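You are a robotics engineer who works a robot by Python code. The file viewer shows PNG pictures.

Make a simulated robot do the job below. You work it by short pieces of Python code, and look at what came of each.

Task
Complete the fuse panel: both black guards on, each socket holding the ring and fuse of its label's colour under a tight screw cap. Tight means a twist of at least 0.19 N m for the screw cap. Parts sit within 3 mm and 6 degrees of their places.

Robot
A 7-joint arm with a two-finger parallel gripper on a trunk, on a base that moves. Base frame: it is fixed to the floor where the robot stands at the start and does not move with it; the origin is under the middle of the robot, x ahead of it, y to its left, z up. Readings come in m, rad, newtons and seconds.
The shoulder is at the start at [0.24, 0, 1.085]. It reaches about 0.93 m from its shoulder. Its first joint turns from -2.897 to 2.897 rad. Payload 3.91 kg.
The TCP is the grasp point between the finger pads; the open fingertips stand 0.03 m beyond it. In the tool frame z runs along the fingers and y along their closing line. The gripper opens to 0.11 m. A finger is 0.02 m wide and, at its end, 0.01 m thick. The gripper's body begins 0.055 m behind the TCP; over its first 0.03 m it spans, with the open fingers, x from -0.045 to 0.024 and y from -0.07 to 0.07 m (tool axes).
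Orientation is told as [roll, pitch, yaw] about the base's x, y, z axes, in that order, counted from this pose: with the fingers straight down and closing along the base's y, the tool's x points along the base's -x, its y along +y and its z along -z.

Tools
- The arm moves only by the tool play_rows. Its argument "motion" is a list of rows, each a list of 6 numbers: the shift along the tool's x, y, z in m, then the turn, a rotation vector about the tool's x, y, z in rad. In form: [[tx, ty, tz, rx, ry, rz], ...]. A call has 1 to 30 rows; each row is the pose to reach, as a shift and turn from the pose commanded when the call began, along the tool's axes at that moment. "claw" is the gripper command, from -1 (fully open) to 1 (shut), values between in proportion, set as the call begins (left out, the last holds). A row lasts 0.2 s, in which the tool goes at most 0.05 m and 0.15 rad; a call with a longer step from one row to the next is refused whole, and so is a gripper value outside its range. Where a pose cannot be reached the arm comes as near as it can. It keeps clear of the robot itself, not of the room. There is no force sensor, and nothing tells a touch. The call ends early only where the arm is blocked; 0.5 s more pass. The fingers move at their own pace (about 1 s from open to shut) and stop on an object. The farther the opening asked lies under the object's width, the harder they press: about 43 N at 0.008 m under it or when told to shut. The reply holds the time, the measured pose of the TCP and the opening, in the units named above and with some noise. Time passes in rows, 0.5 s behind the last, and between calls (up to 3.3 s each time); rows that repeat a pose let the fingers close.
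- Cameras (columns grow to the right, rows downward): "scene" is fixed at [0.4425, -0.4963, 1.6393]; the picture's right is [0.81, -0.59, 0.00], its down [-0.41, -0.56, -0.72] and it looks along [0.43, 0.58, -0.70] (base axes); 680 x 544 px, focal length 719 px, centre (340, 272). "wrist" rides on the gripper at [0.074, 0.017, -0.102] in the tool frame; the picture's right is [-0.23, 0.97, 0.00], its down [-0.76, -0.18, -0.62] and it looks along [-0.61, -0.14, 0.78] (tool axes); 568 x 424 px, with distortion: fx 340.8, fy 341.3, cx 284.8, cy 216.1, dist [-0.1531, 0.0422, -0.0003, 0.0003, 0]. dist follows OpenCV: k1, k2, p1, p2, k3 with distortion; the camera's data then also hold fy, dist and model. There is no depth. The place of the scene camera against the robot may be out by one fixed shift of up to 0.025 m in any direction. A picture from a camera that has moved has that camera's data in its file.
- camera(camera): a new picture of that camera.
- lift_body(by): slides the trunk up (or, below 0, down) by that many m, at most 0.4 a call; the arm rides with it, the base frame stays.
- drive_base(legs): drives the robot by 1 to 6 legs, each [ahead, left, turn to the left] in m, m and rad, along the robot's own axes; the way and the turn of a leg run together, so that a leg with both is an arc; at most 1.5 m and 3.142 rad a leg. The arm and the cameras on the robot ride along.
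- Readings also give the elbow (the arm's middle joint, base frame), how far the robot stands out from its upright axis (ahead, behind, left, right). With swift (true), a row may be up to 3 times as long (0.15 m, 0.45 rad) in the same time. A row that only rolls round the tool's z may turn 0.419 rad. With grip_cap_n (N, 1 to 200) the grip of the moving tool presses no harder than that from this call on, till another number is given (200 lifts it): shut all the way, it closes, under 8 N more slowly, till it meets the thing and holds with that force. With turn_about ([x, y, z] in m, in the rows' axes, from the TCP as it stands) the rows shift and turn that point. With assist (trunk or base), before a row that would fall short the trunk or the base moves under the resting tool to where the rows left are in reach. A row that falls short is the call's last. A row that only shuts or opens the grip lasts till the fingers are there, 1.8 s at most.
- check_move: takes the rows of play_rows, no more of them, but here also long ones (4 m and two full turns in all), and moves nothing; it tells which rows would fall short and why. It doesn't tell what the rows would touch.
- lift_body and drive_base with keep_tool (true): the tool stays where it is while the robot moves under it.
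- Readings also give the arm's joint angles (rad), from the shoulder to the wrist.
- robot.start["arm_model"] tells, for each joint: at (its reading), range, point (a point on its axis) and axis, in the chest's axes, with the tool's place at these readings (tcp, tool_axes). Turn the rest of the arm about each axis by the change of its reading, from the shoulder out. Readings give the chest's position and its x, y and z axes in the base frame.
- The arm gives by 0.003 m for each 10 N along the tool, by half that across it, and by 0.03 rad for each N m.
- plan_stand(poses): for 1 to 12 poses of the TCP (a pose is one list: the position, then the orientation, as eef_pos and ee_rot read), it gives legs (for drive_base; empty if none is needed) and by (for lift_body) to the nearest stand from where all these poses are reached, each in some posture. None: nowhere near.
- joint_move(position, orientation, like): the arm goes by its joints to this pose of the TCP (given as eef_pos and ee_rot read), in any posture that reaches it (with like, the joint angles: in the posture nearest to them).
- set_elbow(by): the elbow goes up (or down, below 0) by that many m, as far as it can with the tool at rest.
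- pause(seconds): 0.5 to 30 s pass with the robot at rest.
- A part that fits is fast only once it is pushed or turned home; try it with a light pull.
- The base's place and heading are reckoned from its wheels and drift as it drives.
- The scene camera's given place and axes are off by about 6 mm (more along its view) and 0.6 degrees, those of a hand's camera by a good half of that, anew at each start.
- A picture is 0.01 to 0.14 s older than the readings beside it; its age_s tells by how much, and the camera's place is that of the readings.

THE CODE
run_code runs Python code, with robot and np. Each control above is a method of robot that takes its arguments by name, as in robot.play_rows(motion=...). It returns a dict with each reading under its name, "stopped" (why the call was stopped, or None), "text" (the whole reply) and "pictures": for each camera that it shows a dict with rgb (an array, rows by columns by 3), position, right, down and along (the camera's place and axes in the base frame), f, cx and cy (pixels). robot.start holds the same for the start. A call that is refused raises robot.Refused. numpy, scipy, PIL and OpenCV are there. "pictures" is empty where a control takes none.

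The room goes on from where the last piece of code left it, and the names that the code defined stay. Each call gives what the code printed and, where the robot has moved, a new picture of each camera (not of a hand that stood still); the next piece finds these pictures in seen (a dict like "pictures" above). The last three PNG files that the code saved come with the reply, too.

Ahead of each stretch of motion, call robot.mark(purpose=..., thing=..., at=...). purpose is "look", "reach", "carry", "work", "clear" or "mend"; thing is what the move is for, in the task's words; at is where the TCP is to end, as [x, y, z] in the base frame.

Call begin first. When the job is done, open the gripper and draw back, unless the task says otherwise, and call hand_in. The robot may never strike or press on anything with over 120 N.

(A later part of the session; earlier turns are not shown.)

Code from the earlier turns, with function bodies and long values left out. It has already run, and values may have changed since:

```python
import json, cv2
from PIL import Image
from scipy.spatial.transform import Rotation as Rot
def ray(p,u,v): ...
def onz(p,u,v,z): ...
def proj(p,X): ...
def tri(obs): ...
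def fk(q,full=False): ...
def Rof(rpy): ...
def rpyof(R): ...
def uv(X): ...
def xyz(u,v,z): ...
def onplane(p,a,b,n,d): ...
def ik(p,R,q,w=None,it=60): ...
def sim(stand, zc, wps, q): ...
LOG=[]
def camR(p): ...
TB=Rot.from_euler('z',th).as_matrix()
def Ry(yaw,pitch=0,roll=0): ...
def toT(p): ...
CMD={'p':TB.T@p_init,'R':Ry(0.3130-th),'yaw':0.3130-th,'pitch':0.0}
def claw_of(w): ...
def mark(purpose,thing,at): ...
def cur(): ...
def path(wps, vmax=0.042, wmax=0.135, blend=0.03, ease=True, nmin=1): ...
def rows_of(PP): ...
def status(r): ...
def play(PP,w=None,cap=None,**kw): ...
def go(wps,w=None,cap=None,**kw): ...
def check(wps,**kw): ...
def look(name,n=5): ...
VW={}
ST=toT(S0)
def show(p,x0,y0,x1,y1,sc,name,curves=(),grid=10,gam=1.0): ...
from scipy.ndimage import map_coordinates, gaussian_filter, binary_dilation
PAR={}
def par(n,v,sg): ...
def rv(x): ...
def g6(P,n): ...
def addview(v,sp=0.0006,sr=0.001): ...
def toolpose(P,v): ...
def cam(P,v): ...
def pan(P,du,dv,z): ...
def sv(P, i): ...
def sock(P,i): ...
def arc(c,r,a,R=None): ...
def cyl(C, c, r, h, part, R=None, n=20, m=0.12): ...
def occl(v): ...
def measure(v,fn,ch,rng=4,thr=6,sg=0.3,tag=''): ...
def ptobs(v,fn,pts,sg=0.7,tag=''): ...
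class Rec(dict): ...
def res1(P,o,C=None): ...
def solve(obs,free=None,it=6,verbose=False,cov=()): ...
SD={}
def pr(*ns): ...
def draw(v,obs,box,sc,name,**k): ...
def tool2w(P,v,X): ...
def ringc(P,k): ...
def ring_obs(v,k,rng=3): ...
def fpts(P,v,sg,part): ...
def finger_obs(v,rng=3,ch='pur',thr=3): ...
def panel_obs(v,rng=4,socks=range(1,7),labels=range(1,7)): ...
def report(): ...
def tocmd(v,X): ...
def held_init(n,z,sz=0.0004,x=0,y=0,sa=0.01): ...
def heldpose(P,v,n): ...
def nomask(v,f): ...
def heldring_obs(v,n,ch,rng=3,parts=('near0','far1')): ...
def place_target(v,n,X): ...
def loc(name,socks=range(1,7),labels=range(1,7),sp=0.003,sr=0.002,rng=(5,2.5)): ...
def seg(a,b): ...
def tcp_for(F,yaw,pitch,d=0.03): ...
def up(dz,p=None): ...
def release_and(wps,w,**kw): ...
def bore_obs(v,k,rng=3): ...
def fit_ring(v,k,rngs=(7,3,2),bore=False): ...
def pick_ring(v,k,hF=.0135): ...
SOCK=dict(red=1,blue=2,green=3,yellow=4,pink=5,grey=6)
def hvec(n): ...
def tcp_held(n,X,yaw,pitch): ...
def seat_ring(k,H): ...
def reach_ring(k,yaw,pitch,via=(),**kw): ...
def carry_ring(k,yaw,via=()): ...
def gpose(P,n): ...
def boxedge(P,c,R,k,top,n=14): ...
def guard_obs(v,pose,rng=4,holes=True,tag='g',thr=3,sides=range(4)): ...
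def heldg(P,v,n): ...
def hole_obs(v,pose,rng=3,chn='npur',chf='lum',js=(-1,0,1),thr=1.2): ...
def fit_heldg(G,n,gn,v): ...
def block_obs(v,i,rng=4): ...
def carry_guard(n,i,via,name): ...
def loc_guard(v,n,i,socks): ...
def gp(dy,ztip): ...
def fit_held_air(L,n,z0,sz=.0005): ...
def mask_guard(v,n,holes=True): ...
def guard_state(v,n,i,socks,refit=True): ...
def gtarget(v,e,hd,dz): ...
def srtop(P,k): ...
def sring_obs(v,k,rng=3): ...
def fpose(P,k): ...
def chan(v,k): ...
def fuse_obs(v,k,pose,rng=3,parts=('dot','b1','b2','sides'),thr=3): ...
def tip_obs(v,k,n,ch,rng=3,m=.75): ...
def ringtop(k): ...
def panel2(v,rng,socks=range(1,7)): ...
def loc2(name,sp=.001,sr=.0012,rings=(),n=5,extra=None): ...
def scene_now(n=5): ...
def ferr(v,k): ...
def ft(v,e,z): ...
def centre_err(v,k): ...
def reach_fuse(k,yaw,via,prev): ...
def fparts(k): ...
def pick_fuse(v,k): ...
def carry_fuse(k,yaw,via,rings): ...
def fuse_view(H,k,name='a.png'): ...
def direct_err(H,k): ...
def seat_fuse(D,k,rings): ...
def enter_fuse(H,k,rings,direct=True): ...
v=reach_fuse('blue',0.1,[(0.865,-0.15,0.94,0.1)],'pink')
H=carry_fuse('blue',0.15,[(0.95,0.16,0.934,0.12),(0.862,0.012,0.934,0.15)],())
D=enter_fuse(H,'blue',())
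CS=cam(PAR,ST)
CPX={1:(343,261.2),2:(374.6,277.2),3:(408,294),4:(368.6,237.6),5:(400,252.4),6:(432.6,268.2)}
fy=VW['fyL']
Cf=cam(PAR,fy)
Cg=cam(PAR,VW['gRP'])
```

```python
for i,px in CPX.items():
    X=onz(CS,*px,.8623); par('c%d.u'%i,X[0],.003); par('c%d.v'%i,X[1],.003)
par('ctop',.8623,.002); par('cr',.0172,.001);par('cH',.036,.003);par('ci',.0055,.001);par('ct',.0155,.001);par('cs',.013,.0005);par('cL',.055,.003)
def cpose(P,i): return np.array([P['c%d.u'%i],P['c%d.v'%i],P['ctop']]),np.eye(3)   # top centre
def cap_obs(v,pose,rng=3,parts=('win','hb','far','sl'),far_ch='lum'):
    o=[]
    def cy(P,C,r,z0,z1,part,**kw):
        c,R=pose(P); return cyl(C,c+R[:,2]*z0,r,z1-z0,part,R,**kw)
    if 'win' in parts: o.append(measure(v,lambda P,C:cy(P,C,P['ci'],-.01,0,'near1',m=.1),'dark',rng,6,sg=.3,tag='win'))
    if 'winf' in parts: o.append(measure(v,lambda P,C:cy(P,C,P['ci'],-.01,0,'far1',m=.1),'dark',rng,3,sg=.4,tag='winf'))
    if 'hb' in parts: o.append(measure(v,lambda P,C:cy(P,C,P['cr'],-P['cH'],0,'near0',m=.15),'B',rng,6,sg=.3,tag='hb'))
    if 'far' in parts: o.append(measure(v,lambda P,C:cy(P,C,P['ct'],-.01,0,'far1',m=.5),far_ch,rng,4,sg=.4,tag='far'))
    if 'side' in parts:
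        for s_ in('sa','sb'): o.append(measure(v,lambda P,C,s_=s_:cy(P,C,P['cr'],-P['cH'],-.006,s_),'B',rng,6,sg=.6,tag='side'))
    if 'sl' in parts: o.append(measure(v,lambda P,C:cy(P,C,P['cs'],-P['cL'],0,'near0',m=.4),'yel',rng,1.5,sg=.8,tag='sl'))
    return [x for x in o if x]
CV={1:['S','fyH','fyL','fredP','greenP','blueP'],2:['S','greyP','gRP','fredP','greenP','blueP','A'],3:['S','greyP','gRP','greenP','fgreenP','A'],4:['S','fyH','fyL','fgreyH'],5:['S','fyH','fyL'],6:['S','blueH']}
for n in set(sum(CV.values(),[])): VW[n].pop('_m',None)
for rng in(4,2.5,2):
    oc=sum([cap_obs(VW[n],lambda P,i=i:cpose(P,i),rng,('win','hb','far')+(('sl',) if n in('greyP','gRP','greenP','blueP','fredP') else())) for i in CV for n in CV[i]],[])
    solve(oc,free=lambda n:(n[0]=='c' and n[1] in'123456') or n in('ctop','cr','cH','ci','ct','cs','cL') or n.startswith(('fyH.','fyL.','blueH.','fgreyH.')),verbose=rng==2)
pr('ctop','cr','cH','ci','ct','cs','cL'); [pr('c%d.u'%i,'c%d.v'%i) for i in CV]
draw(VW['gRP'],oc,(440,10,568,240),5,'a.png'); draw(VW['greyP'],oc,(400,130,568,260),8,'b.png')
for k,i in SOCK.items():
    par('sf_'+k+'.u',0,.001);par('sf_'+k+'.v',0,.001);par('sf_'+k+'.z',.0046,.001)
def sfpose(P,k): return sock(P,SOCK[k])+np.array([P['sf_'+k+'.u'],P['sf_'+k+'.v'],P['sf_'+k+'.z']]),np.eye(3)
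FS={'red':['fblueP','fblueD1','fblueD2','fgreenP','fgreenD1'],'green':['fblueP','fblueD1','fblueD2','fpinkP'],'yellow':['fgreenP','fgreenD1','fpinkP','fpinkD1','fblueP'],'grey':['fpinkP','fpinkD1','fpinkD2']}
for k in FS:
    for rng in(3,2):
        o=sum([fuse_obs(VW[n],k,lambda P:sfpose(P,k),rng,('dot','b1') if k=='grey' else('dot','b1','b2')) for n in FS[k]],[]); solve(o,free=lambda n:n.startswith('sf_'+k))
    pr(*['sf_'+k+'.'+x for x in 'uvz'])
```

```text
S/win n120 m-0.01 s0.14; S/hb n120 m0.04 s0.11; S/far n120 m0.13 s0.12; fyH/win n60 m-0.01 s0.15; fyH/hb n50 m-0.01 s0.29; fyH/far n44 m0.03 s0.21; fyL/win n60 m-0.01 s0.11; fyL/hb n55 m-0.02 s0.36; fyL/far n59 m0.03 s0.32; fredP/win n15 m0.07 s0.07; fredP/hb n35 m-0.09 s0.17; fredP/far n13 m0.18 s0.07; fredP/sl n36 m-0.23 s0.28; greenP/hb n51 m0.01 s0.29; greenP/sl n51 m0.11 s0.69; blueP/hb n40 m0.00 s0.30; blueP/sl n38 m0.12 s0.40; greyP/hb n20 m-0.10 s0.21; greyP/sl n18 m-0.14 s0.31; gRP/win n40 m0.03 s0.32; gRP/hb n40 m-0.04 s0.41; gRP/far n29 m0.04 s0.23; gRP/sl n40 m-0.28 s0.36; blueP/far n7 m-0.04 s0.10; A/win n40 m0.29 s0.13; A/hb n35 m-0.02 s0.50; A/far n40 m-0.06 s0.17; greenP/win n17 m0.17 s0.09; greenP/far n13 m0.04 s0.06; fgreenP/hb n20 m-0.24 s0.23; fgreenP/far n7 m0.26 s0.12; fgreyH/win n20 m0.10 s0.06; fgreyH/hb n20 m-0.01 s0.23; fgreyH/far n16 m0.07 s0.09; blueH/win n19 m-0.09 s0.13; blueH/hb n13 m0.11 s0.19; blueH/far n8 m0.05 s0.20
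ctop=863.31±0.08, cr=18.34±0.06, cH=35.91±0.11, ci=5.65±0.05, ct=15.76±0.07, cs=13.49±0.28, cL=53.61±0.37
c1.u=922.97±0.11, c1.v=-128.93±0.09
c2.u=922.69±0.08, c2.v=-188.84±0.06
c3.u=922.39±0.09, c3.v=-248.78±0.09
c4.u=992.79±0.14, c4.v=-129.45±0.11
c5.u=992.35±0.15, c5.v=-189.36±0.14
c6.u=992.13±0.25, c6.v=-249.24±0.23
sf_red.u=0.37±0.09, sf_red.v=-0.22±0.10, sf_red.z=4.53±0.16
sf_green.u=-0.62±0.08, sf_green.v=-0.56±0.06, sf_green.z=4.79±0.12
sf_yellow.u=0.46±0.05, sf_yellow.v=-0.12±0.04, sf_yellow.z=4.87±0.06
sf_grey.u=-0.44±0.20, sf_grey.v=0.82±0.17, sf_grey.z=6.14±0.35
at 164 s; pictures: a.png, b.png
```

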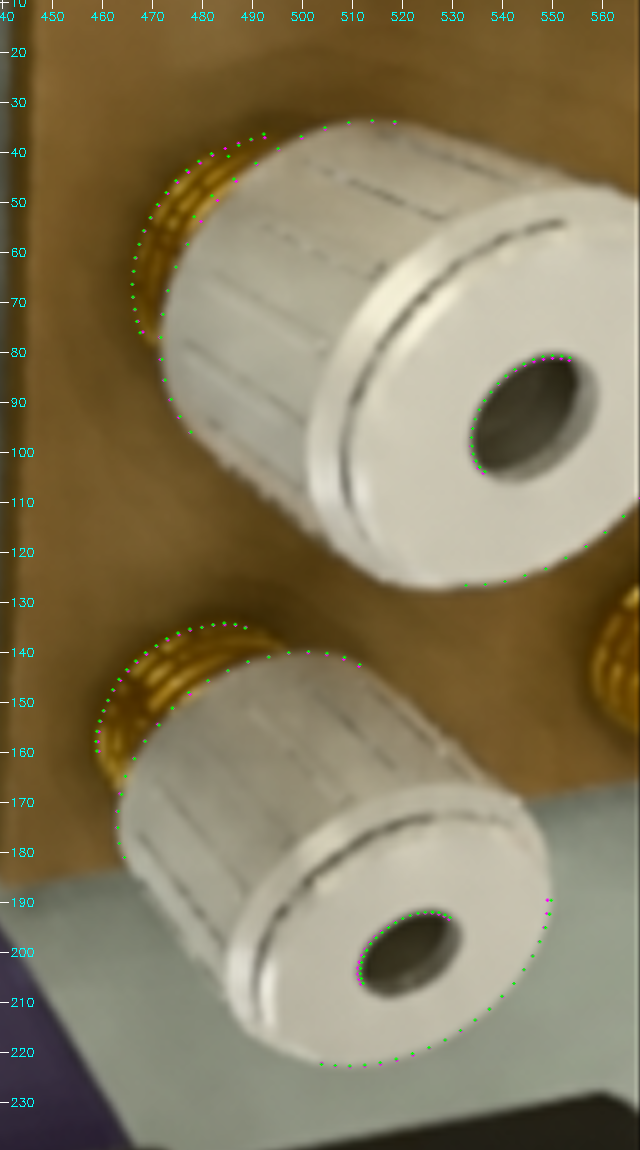

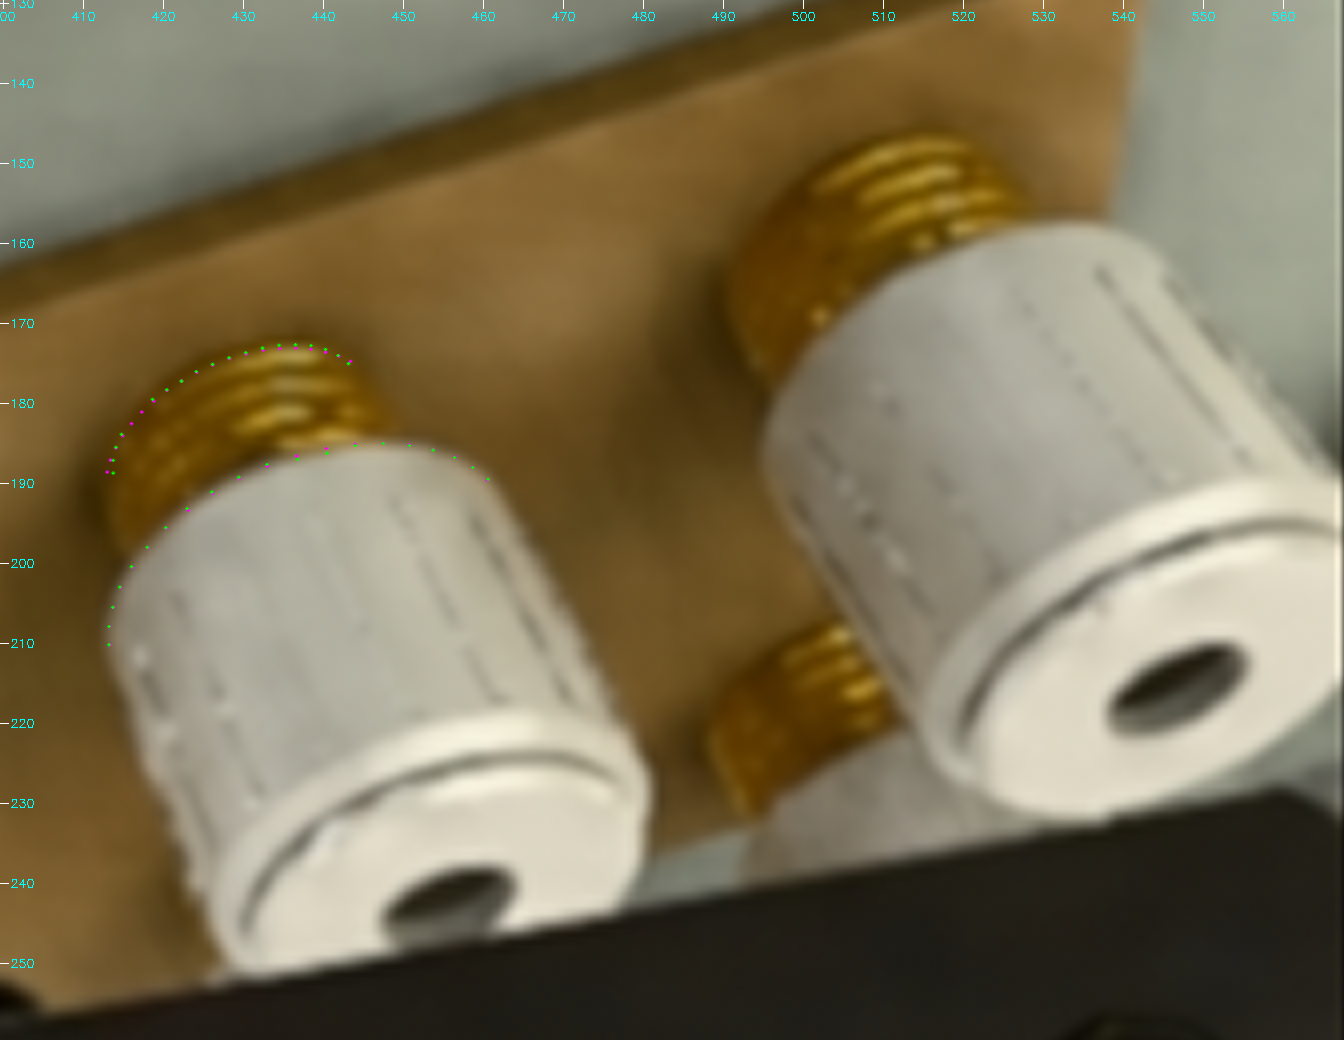

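```python
def reach_cap(i,yaw,via,rise=.034):
    hv=np.r_[cpose(PAR,i)[0][:2],.904,yaw,0.]
    wp=[up(rise)]+list(via)+[up(0.016,hv),hv]; check(wp,blend=.02)
    mark('reach','screw cap',up(-.035,hv)); go(wp,blend=.02)
    v=look('c%dH'%i); addview(v); u0=cpose(PAR,i)[0]
    for rng in(4,2):
        o=cap_obs(v,lambda P:cpose(P,i),rng,('win','hb','far')); solve(o,free=lambda n:n.startswith('c%d.'%i),verbose=rng==2)
    print('moved',((cpose(PAR,i)[0]-u0)*1e3).round(2)); draw(v,o,(200,60,400,230),5,'a.png'); return v
mark('clear','blue fuse',up(.035)); play([up(.002)],w=0.045)
v=reach_cap(1,0.55,[(0.86,-0.05,0.937,0.35)])
```

```text
t 165.2 stop None cmd [ 0.808  -0.0014  0.9012  0.15    0.    ] d_mm [ 0.7 -0.1 -1.2] drot [ 0.001 -0.001  0.001] w 0.0454
   q [0.946, 1.602, -1.55, 2.365, -1.534, 1.562, -1.871] elb [ 0.72  -0.353  1.104] chest z 1.0951
7 rows: every row is in reach
t 166.9 stop None cmd [ 0.923  -0.1289  0.904   0.55    0.    ] d_mm [-0.   0.1 -1.1] drot [-0.     0.004 -0.   ] w 0.0454
   q [1.112, 1.576, -1.538, 2.007, -1.55, 1.602, -2.793] elb [ 0.675 -0.39   1.098] chest z 1.0952
c1H/win n20 m-0.09 s0.10; c1H/hb n20 m-0.22 s0.13; c1H/far n10 m-0.55 s0.21
moved [0.06 0.5  0.  ]
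at 167 s; pictures: scene, wrist, a.png
```

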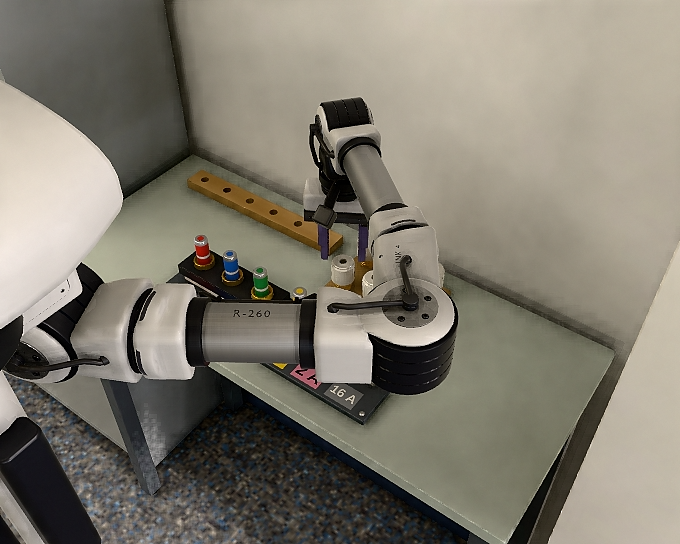

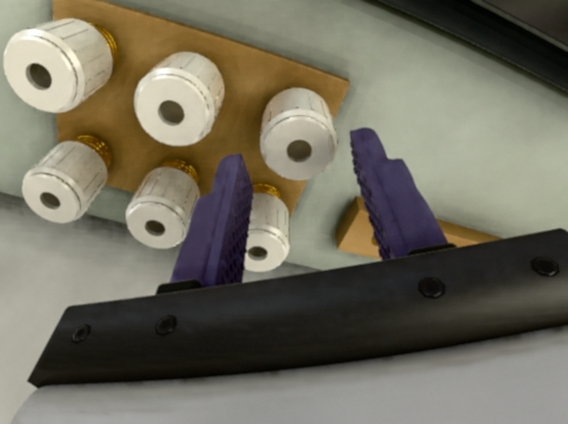

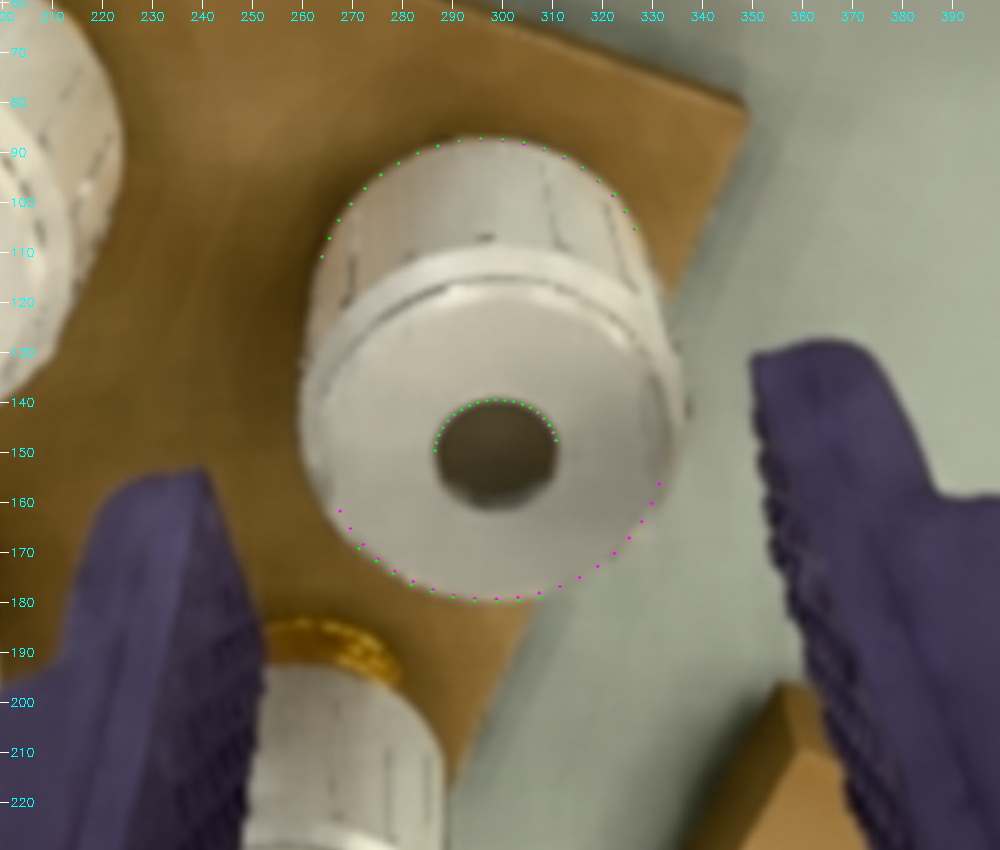

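```python
def pick_cap(v,i,k):
    g=np.r_[tocmd(v,cpose(PAR,i)[0]+[0,0,.004]),v['cmd'][3:]]
    assert np.linalg.norm((g-cur())[:2])<0.004
    mark('reach','screw cap',g); play([up(.024,g),up(.007,g),g]); r=play([cur()],w=0.0,cap=30)
    assert 0.033<r['grip_width']<0.04
    G=look('c%dG'%i); addview(G)
    for j in range(3): PAR[G['name']+'.%d'%j]=(toolpose(PAR,v)[0]-v['cmd'][:3]+G['cmd'][:3]-G['t0'])[j]
    t,R=toolpose(PAR,G); n='hc'+k; c=R.T@(cpose(PAR,i)[0]-t); a=Rot.from_matrix(R.T@Ry(g[3])).as_rotvec()
    held_init(n,c[2],x=c[0],sz=.0004); par(n+'.a',a[0],.005); par(n+'.b',a[1],.005)
    for rng in(3,2):
        o=nomask(G,lambda:cap_obs(G,lambda P:heldpose(P,G,n),rng,('win','hb'))); solve(o,free=lambda m:m.startswith(n+'.'),verbose=rng==2)
    print('prior',(c*1e3).round(2),a.round(4)); pr(*[n+'.'+x for x in 'xyzab']); G['obs']=o
    mark('carry','screw cap',sock(PAR,SOCK[k])+[0,0,.066]); return G
def mask_cap(v,n):
    v.pop('_m',None); m=occl(v).copy(); C=cam(PAR,v); c,R=heldpose(PAR,v,n); aa=np.linspace(0,6.28,30); g=np.zeros_like(m)
    X=np.vstack([arc(c,.019,aa,R),arc(c-R[:,2]*.036,.019,aa,R),arc(c-R[:,2]*.054,.014,aa,R)])
    cv2.fillConvexPoly(g,cv2.convexHull(proj(C,X).round().astype(np.int32)),1); v['_m']=m|cv2.dilate(g,np.ones((5,5),np.uint8))
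def locc(name,k,sp=.001,sr=.0012,fuses=(),labels=range(1,7),pic='a.png'):
    v=look(name); addview(v,sp=sp,sr=sr); n='hc'+k; mask_cap(v,n)
    for rng in(4,2):
        o=panel_obs(v,rng,(),labels)+sum([fuse_obs(v,f,lambda P,f=f:sfpose(P,f),rng,('dot','b2')) for f in fuses],[])
        o+=[x for x in [measure(v,lambda P,C,i=i:cyl(C,sock(P,i),P['Ri'],P['hc'],'near1',m=.5),'dark',min(rng,2.5),4,sg=.7,tag='rim') for i in range(1,7)] if x]
        solve(o,free=lambda m:m.startswith(name+'.'),it=4,verbose=rng==2)
    v['obs']=o; t,R=toolpose(PAR,v); oc=nomask(v,lambda:cap_obs(v,lambda P:heldpose(P,v,n),2.5,('win','hb')))
    c,Rc=heldpose(PAR,v,n); v['top']=c-sock(PAR,SOCK[k]); v['bot']=c-Rc[:,2]*.054-sock(PAR,SOCK[k]); v['drot']=Rot.from_matrix(R@Ry(*v['cmd'][3:]).T).as_rotvec()
    print(name,'tool-cmd mm',((t-v['cmd'][:3])*1e3).round(2),'rot mrad',(v['drot']*1e3).round(1),'sd',[round(float(SD[name+'.%d'%j])*1e3,2) for j in(0,1,2,5)])
    print('   cap res',[(x['tag'],round(float(np.median(res1(PAR,x))),2)) for x in oc],'top',(v['top']*1e3).round(2),'sleeve end',(v['bot']*1e3).round(2))
    if pic: draw(v,o+oc,(0,0,568,280),2.5,pic,grid=50)
    return v
PAR['Ri']=.0136
def carry_cap(k,yaw,via,**kw):
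    n='hc'+k; hv=tcp_held(n,sock(PAR,SOCK[k])+[0,0,.0548+.004+.054],yaw,0.)
    wp=[up(.06)]+list(via)+[up(.014,hv),hv]; check(wp)
    r=go(wp,blend=.025,vmax=.038); assert r['grip_width']>.033
    print([l for l in r['text'].split('\n') if 'allow' in l])
    return locc('c'+k+'P',k,**kw)
G=pick_cap(v,1,'red'); draw(G,G['obs'],(230,90,370,260),6,'b.png')
H=carry_cap('red',1.25,[(0.88,-0.04,0.972,0.85)])
```

```text
t 168.0 stop None cmd [ 0.923  -0.1283  0.8674  0.55    0.    ] d_mm [ 0.2  0.4 -0.5] drot [-0.002  0.001 -0.002] w 0.0454
   q [1.11, 1.534, -1.597, 2.007, -1.614, 1.564, -2.791] elb [ 0.672 -0.387  1.076] chest z 1.0901
t 169.3 stop None cmd [ 0.923  -0.1283  0.8674  0.55    0.    ] d_mm [ 0.2  0.4 -0.6] drot [-0.002  0.001 -0.002] w 0.0359
   q [1.11, 1.534, -1.597, 2.009, -1.614, 1.564, -2.789] elb [ 0.672 -0.387  1.076] chest z 1.0901
c1G/win n20 m-0.04 s0.13; c1G/hb n20 m-0.01 s0.11
prior [-0.01  0.    4.  ] [-0.0001 -0.0019 -0.0015]
hcred.x=0.08±0.21, hcred.y=0.10±0.08, hcred.z=3.96±0.35, hcred.a=1.39±3.26, hcred.b=-1.87±3.49
9 rows: every row is in reach
t 171.8 stop None cmd [0.8073 0.0584 0.9571 1.25   0.    ] d_mm [ 0.2 -0.1  1.5] drot [-0.003 -0.004 -0.002] w 0.0359
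   q [0.749, 1.669, -1.396, 2.288, -1.388, 1.637, -2.834] elb [ 0.766 -0.299  1.13 ] chest z 1.0901
["joints allow a turn about the tool's z of: [5.934, -0.175]"]
credP/lab n36 m-0.09 s0.09; credP/rim n25 m-0.01 s0.23
credP tool-cmd mm [ 0.45  0.07 -0.05] rot mrad [-1.9 -3.4 -1.3] sd [0.18, 0.21, 0.46, 1.12]
   cap res [('win', 0.02), ('hb', -0.03)] top [  0.46   0.06 112.75] sleeve end [ 0.75  0.03 58.75]
at 172 s; pictures: scene, wrist, b.png, a.png
```

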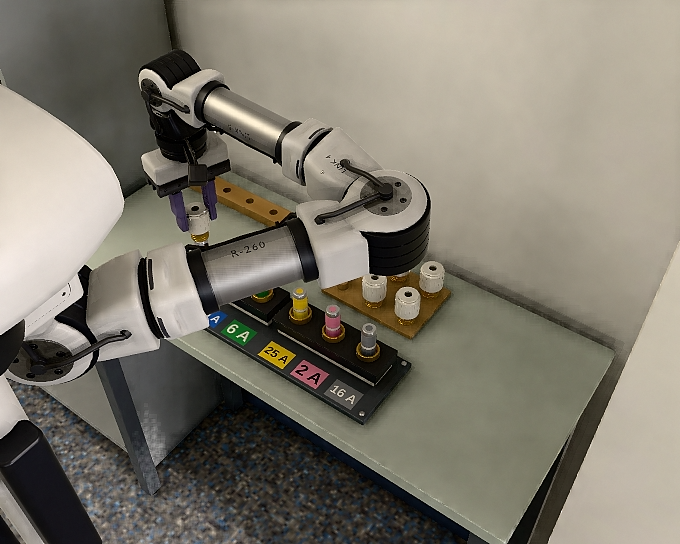

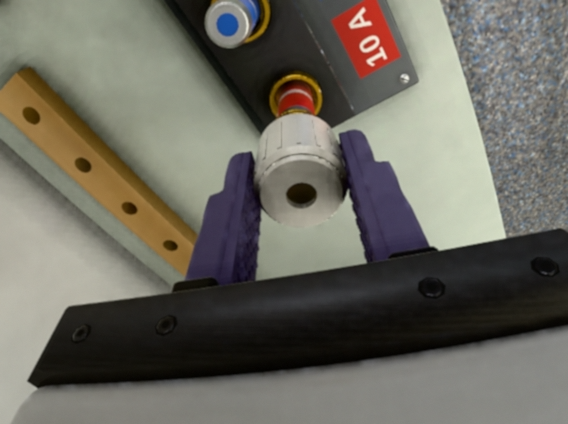

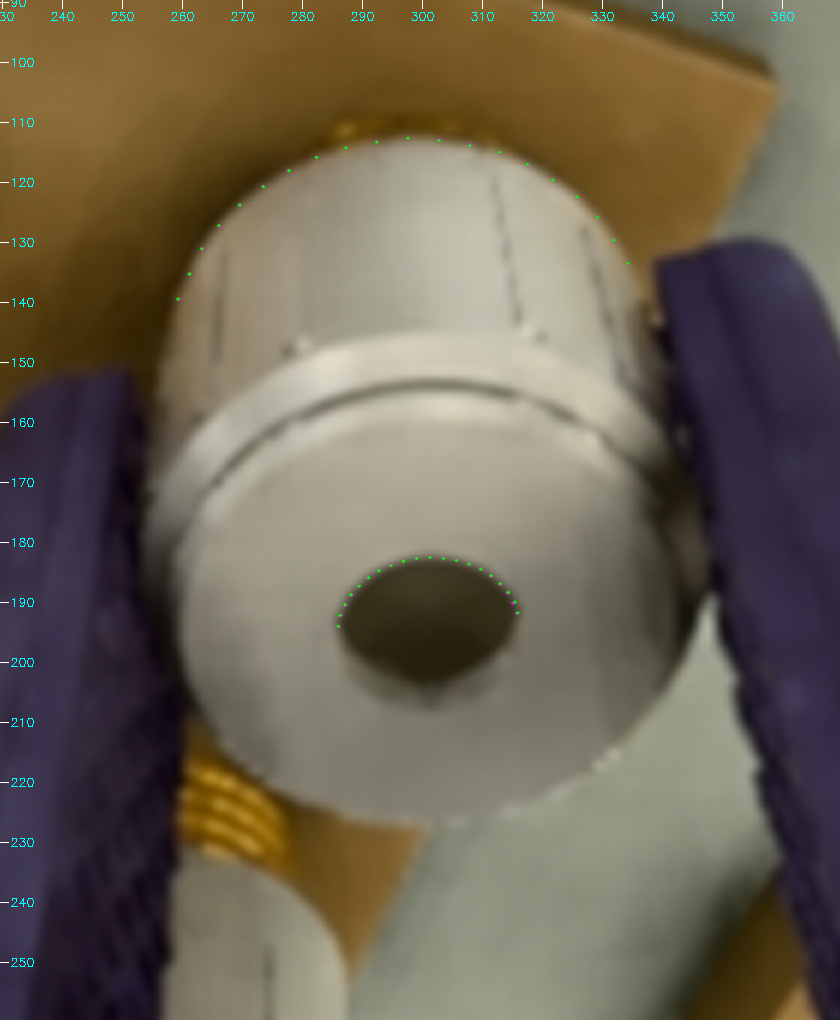

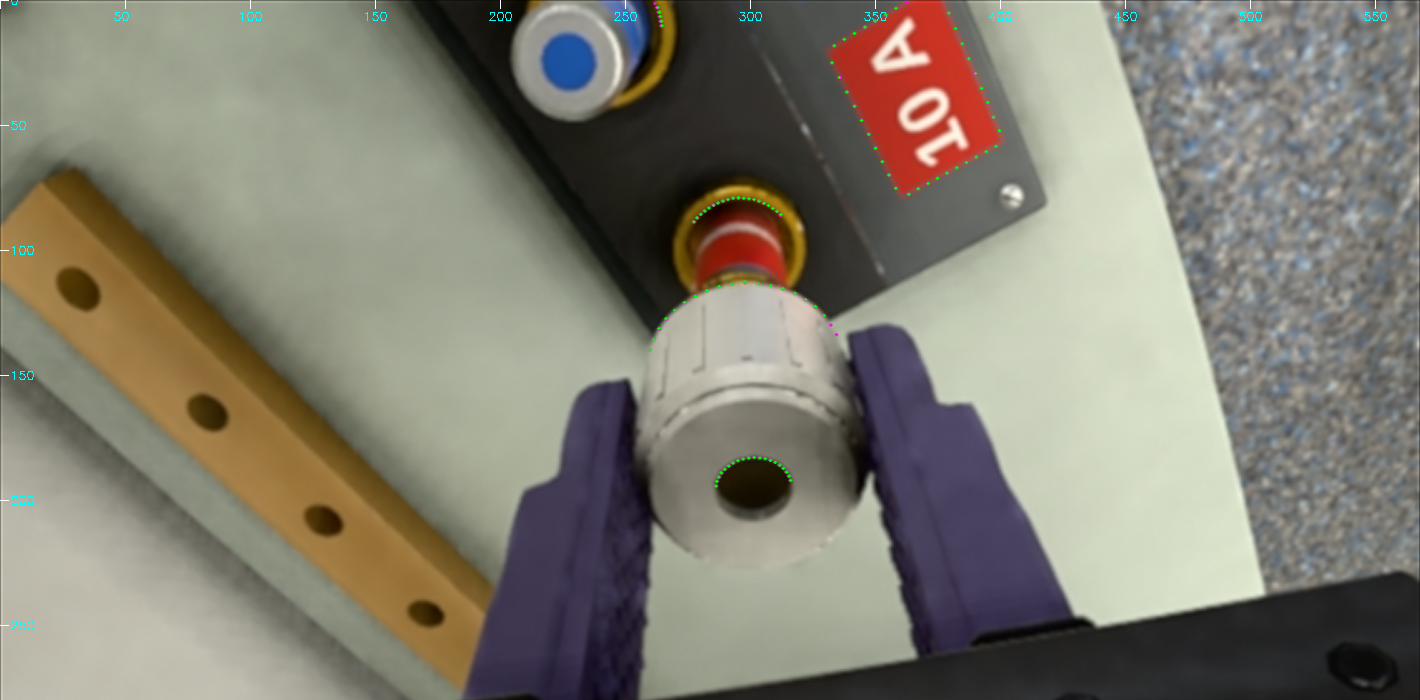

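```python
def ct(v,z,xy=(0,0),gain=.7):
    e=v['bot']; return v['cmd']+np.r_[-(e[0]-xy[0])*gain,-(e[1]-xy[1])*gain,z-e[2],0,0]
def dz_read(r): return (TB.T@np.array(r['eef_pos']))[2]-CMD['p'][2]
xy=(.0002,-.0001)
r=play([ct(H,z,xy) for z in(.0555,.051,.047)])
D=locc('credD0','red',sp=.003,pic=None); assert D['bot'][2]<.049
r=play([ct(D,z) for z in(.036,.022,.0135)])
D=locc('credD1','red',sp=.003)
```

```text
t 172.9 stop None cmd [0.8069 0.0583 0.9454 1.25   0.    ] d_mm [ 0.7  0.3 -1. ] drot [-0.    -0.003 -0.004] w 0.0359
   q [0.749, 1.655, -1.428, 2.295, -1.417, 1.623, -2.831] elb [ 0.766 -0.299  1.125] chest z 1.0901
credD0/lab n37 m-0.11 s0.08; credD0/rim n26 m-0.09 s0.24
credD0 tool-cmd mm [ 0.52 -0.2  -0.72] rot mrad [-0.2 -3.1 -3.1] sd [0.17, 0.21, 0.47, 1.12]
   cap res [('win', 0.05), ('hb', -0.08)] top [  0.15  -0.29 100.33] sleeve end [ 0.42 -0.23 46.33]
t 174.0 stop None cmd [0.8066 0.0584 0.9125 1.25   0.    ] d_mm [-0.3  1.3  0.6] drot [-0.001 -0.004 -0.003] w 0.0359
   q [0.75, 1.618, -1.51, 2.311, -1.499, 1.585, -2.826] elb [ 0.767 -0.3    1.11 ] chest z 1.0901
credD1/lab n42 m-0.05 s0.08; credD1/rim n11 m-0.23 s0.16
credD1 tool-cmd mm [-0.4  -0.01 -0.2 ] rot mrad [-0.1 -3.9 -2.1] sd [0.13, 0.16, 0.35, 1.08]
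   cap res [('win', -0.0), ('hb', -0.03)] top [-1.07  0.06 68.02] sleeve end [-0.75  0.12 14.02]
at 174 s; pictures: scene, wrist, a.png
```

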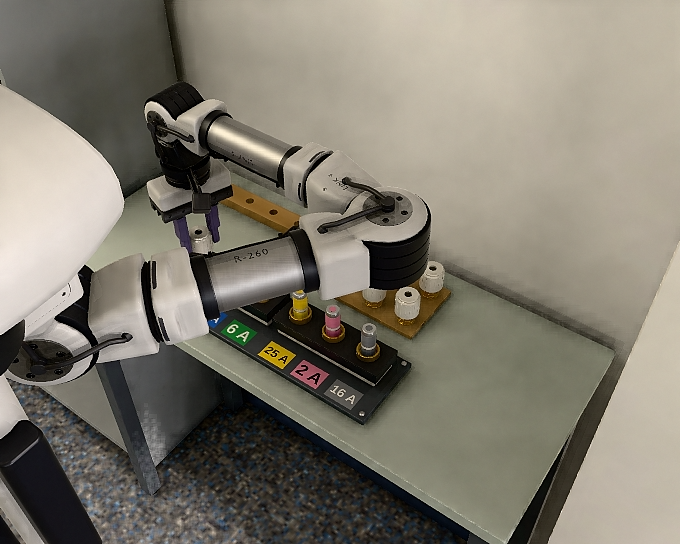

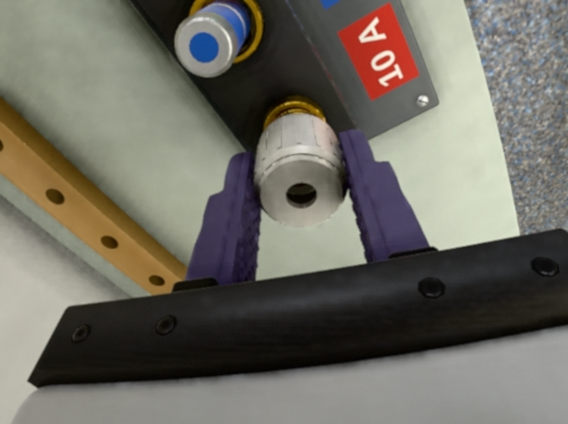

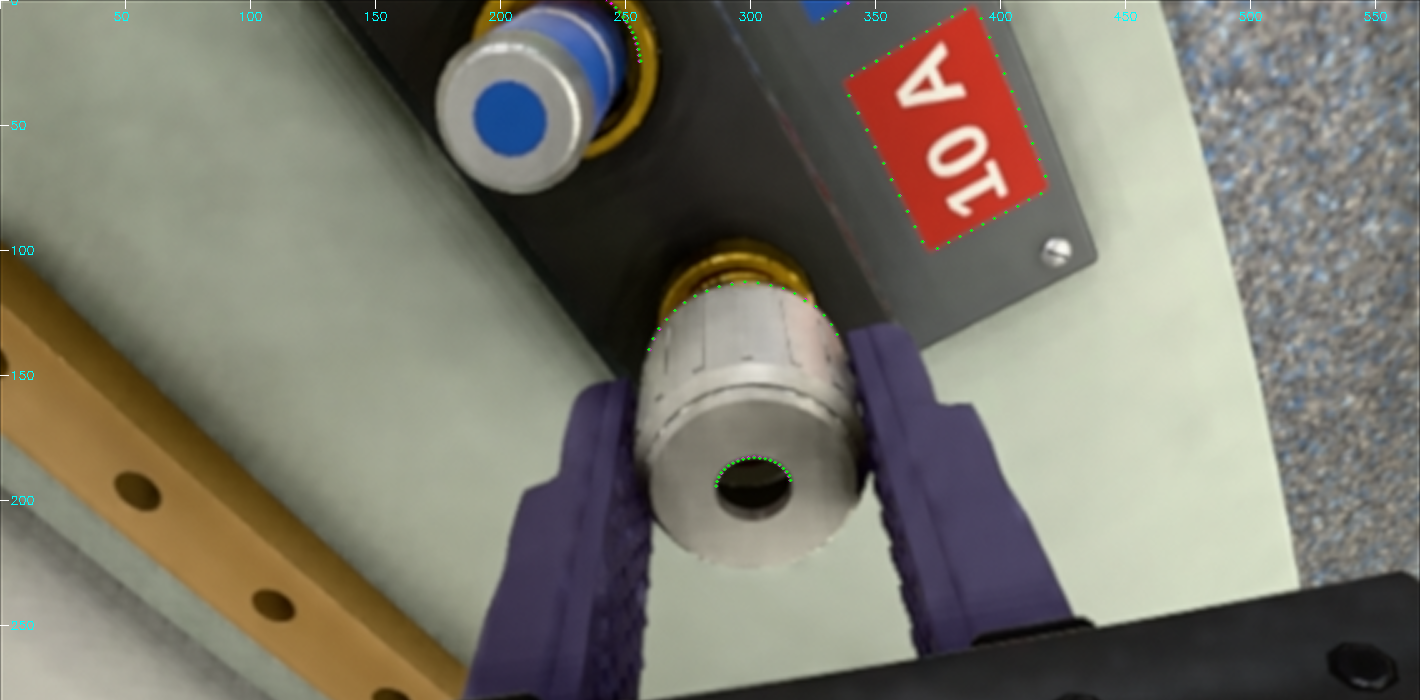

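```python
r=play([ct(D,z,gain=.8) for z in(.012,.008,.005)])
D2=locc('credD2','red',sp=.003)
```

```text
t 174.8 stop None cmd [0.8072 0.0584 0.9035 1.25   0.    ] d_mm [-0.4  0.4  5.9] drot [-0.001 -0.004 -0.003] w 0.0359
   q [0.749, 1.614, -1.518, 2.306, -1.504, 1.581, -2.831] elb [ 0.767 -0.297  1.11 ] chest z 1.0914
credD2/lab n42 m-0.05 s0.07; credD2/rim n10 m-0.30 s0.10
credD2 tool-cmd mm [-0.03  0.01  6.83] rot mrad [-0.9 -2.9 -2.1] sd [0.13, 0.16, 0.35, 1.09]
   cap res [('win', 0.01), ('hb', -0.18)] top [-0.09 -0.02 66.03] sleeve end [ 0.17  0.   12.03]
at 175 s; pictures: scene, wrist, a.png
```

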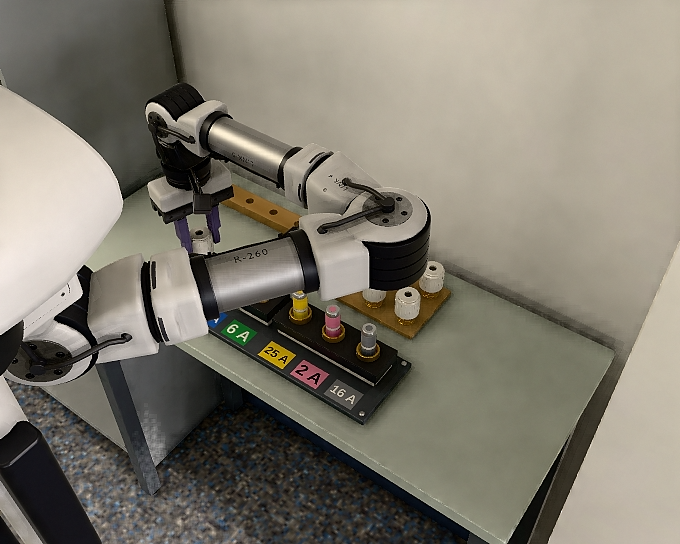

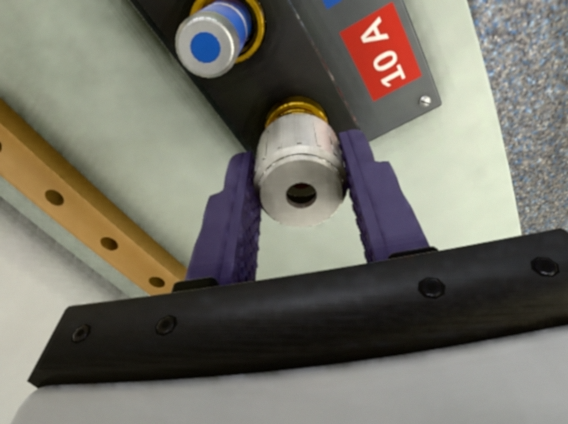

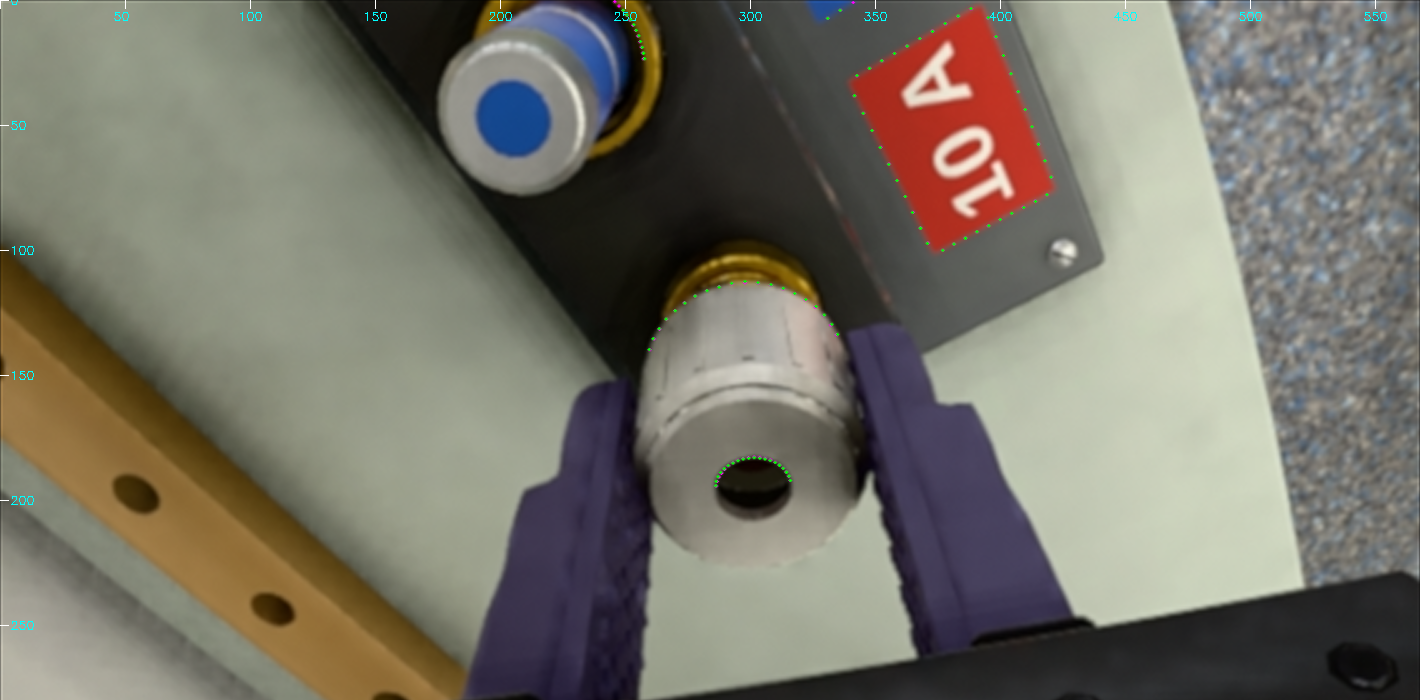

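```python
def roll(dth,dz0=0.,dz1=None,step=.3,cap=None,w=None,dxy=(0,0)):
    # clockwise (seen from above) by dth; dz0 (up +) in the first row, ramping to dz1
    n=int(np.ceil(abs(dth)/step)); a0=np.sign(dth)*min(.12,abs(dth)/2)
    ang=np.r_[a0,a0+(dth-a0)*np.arange(1,n+1)/n]
    if n>=3: ang=np.r_[a0,np.linspace(a0,dth-np.sign(dth)*.1,n+1)[1:],dth]
    zz=np.full(len(ang),dz0) if dz1 is None else dz0+(dz1-dz0)*(ang-a0)/(dth-a0)
    rows=[[*map(float,CMD['R'].T@np.array([dxy[0],dxy[1],z])),0.,0.,float(a)] for a,z in zip(ang,zz)]
    kw={}
    if cap is not None: kw['grip_cap_n']=cap
    if w is not None: kw['claw']=claw_of(w)
    r=robot.play_rows(motion=rows,**kw)
    CMD['p']=CMD['p']+[dxy[0],dxy[1],zz[-1]]; CMD['yaw']-=dth; CMD['R']=Ry(CMD['yaw'],CMD['pitch'])
    r['cmd']=cur(); LOG.append(r); status(r)
    if r['stopped']: print(r['text']); raise RuntimeError('stopped')
    return r
def unwrap_ribs(v,n,a0=-75,a1=75):
    # head's side unrolled about the cap's axis, angle counted in the tool frame
    C=cam(PAR,v); t,R=toolpose(PAR,v); h=hvec(n); A_=np.radians(np.arange(a0,a1,.25)); Z=np.arange(.003,.036,.0002)
    X=np.stack([h[0]+.0185*np.cos(A_)[None]+0*Z[:,None],h[1]+.0185*np.sin(A_)[None]+0*Z[:,None],h[2]+Z[:,None]+0*A_[None]],-1)
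    uvs=proj(C,t+X.reshape(-1,3)@R.T).reshape(X.shape[:2]+(2,)).astype(np.float32)
    g=cv2.remap(v['rgb'].astype(np.float32).mean(-1),uvs[...,0],uvs[...,1],cv2.INTER_CUBIC)
    return np.clip(128+6*(g-gaussian_filter(g,(2,10))),0,255).astype(np.uint8)
def ribs(vs,n,name='b.png'): Image.fromarray(np.vstack([np.vstack([unwrap_ribs(v,n),np.zeros((6,600),np.uint8)]) for v in vs])).resize((1200,171*len(vs))).save(name)
mark('work','screw cap',sock(PAR,1)+[0,0,.064])
try: r=roll(1.6,.0035,.0028,cap=20)
except robot.Refused as ex:
    print('refused',ex); r=roll(1.6,.003,cap=20)
T1=locc('credT1','red',sp=.003,sr=.002); ribs([D2,T1],'hcred')
```

```text
t 176.8 stop None cmd [ 0.8072  0.0584  0.9063 -0.35    0.    ] d_mm [-0.1  0.9  3.2] drot [-0.003  0.001  0.008] w 0.0362
   q [0.749, 1.651, -1.531, 2.304, -1.484, 1.55, -1.241] elb [ 0.769 -0.302  1.118] chest z 1.089
credT1/lab n165 m-0.10 s0.08; credT1/rim n58 m-0.15 s0.43
credT1 tool-cmd mm [-0.21  0.04  3.45] rot mrad [-3.4 -0.4  7.8] sd [0.18, 0.08, 0.24, 0.4]
   cap res [('win', 0.09), ('hb', -0.24)] top [-0.2   0.15 65.45] sleeve end [-0.11 -0.13 11.45]
at 177 s; pictures: scene, wrist, a.png, b.png
```

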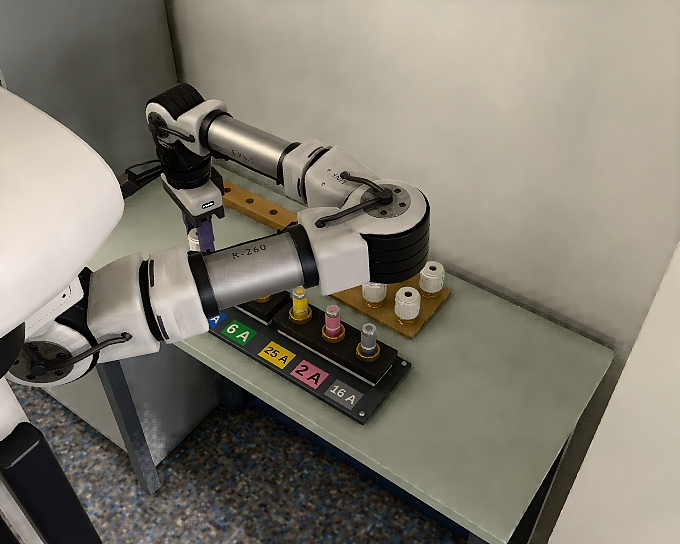

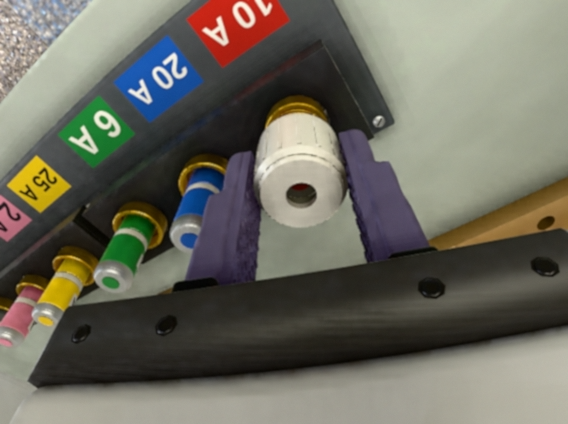

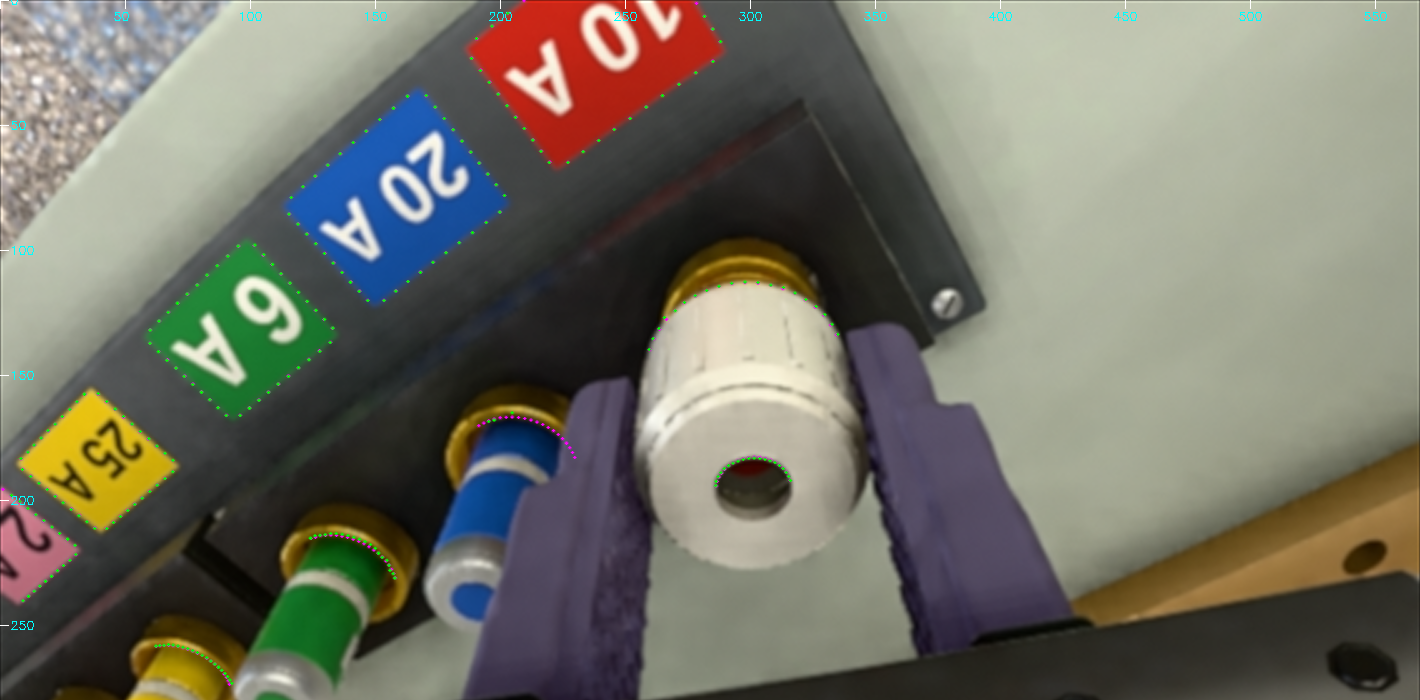

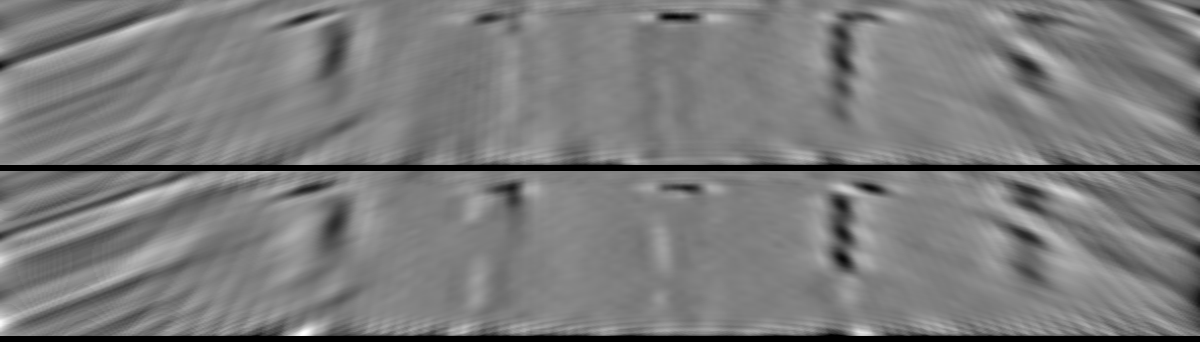

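```python
r=roll(2.1,0,-.0006)
T2=locc('credT2','red',sp=.003,sr=.002); ribs([D2,T1,T2],'hcred')
```

```text
t 179.1 stop None cmd [ 0.8072  0.0584  0.9057 -2.45    0.    ] d_mm [-0.1  0.6  2.6] drot [0.004 0.003 0.006] w 0.0362
   q [0.754, 1.728, -1.569, 2.304, -1.45, 1.464, 0.85] elb [ 0.764 -0.297  1.146] chest z 1.0893
credT2/lab n6 m0.01 s0.05; credT2/rim n22 m-0.09 s0.59
credT2 tool-cmd mm [0.71 0.45 3.82] rot mrad [2.5 1.7 4.8] sd [0.49, 0.54, 0.81, 1.87]
   cap res [('win', 0.1), ('hb', -0.09)] top [ 0.87  0.44 65.23] sleeve end [ 0.65  0.57 11.23]
at 179 s; pictures: scene, wrist, a.png, b.png
```

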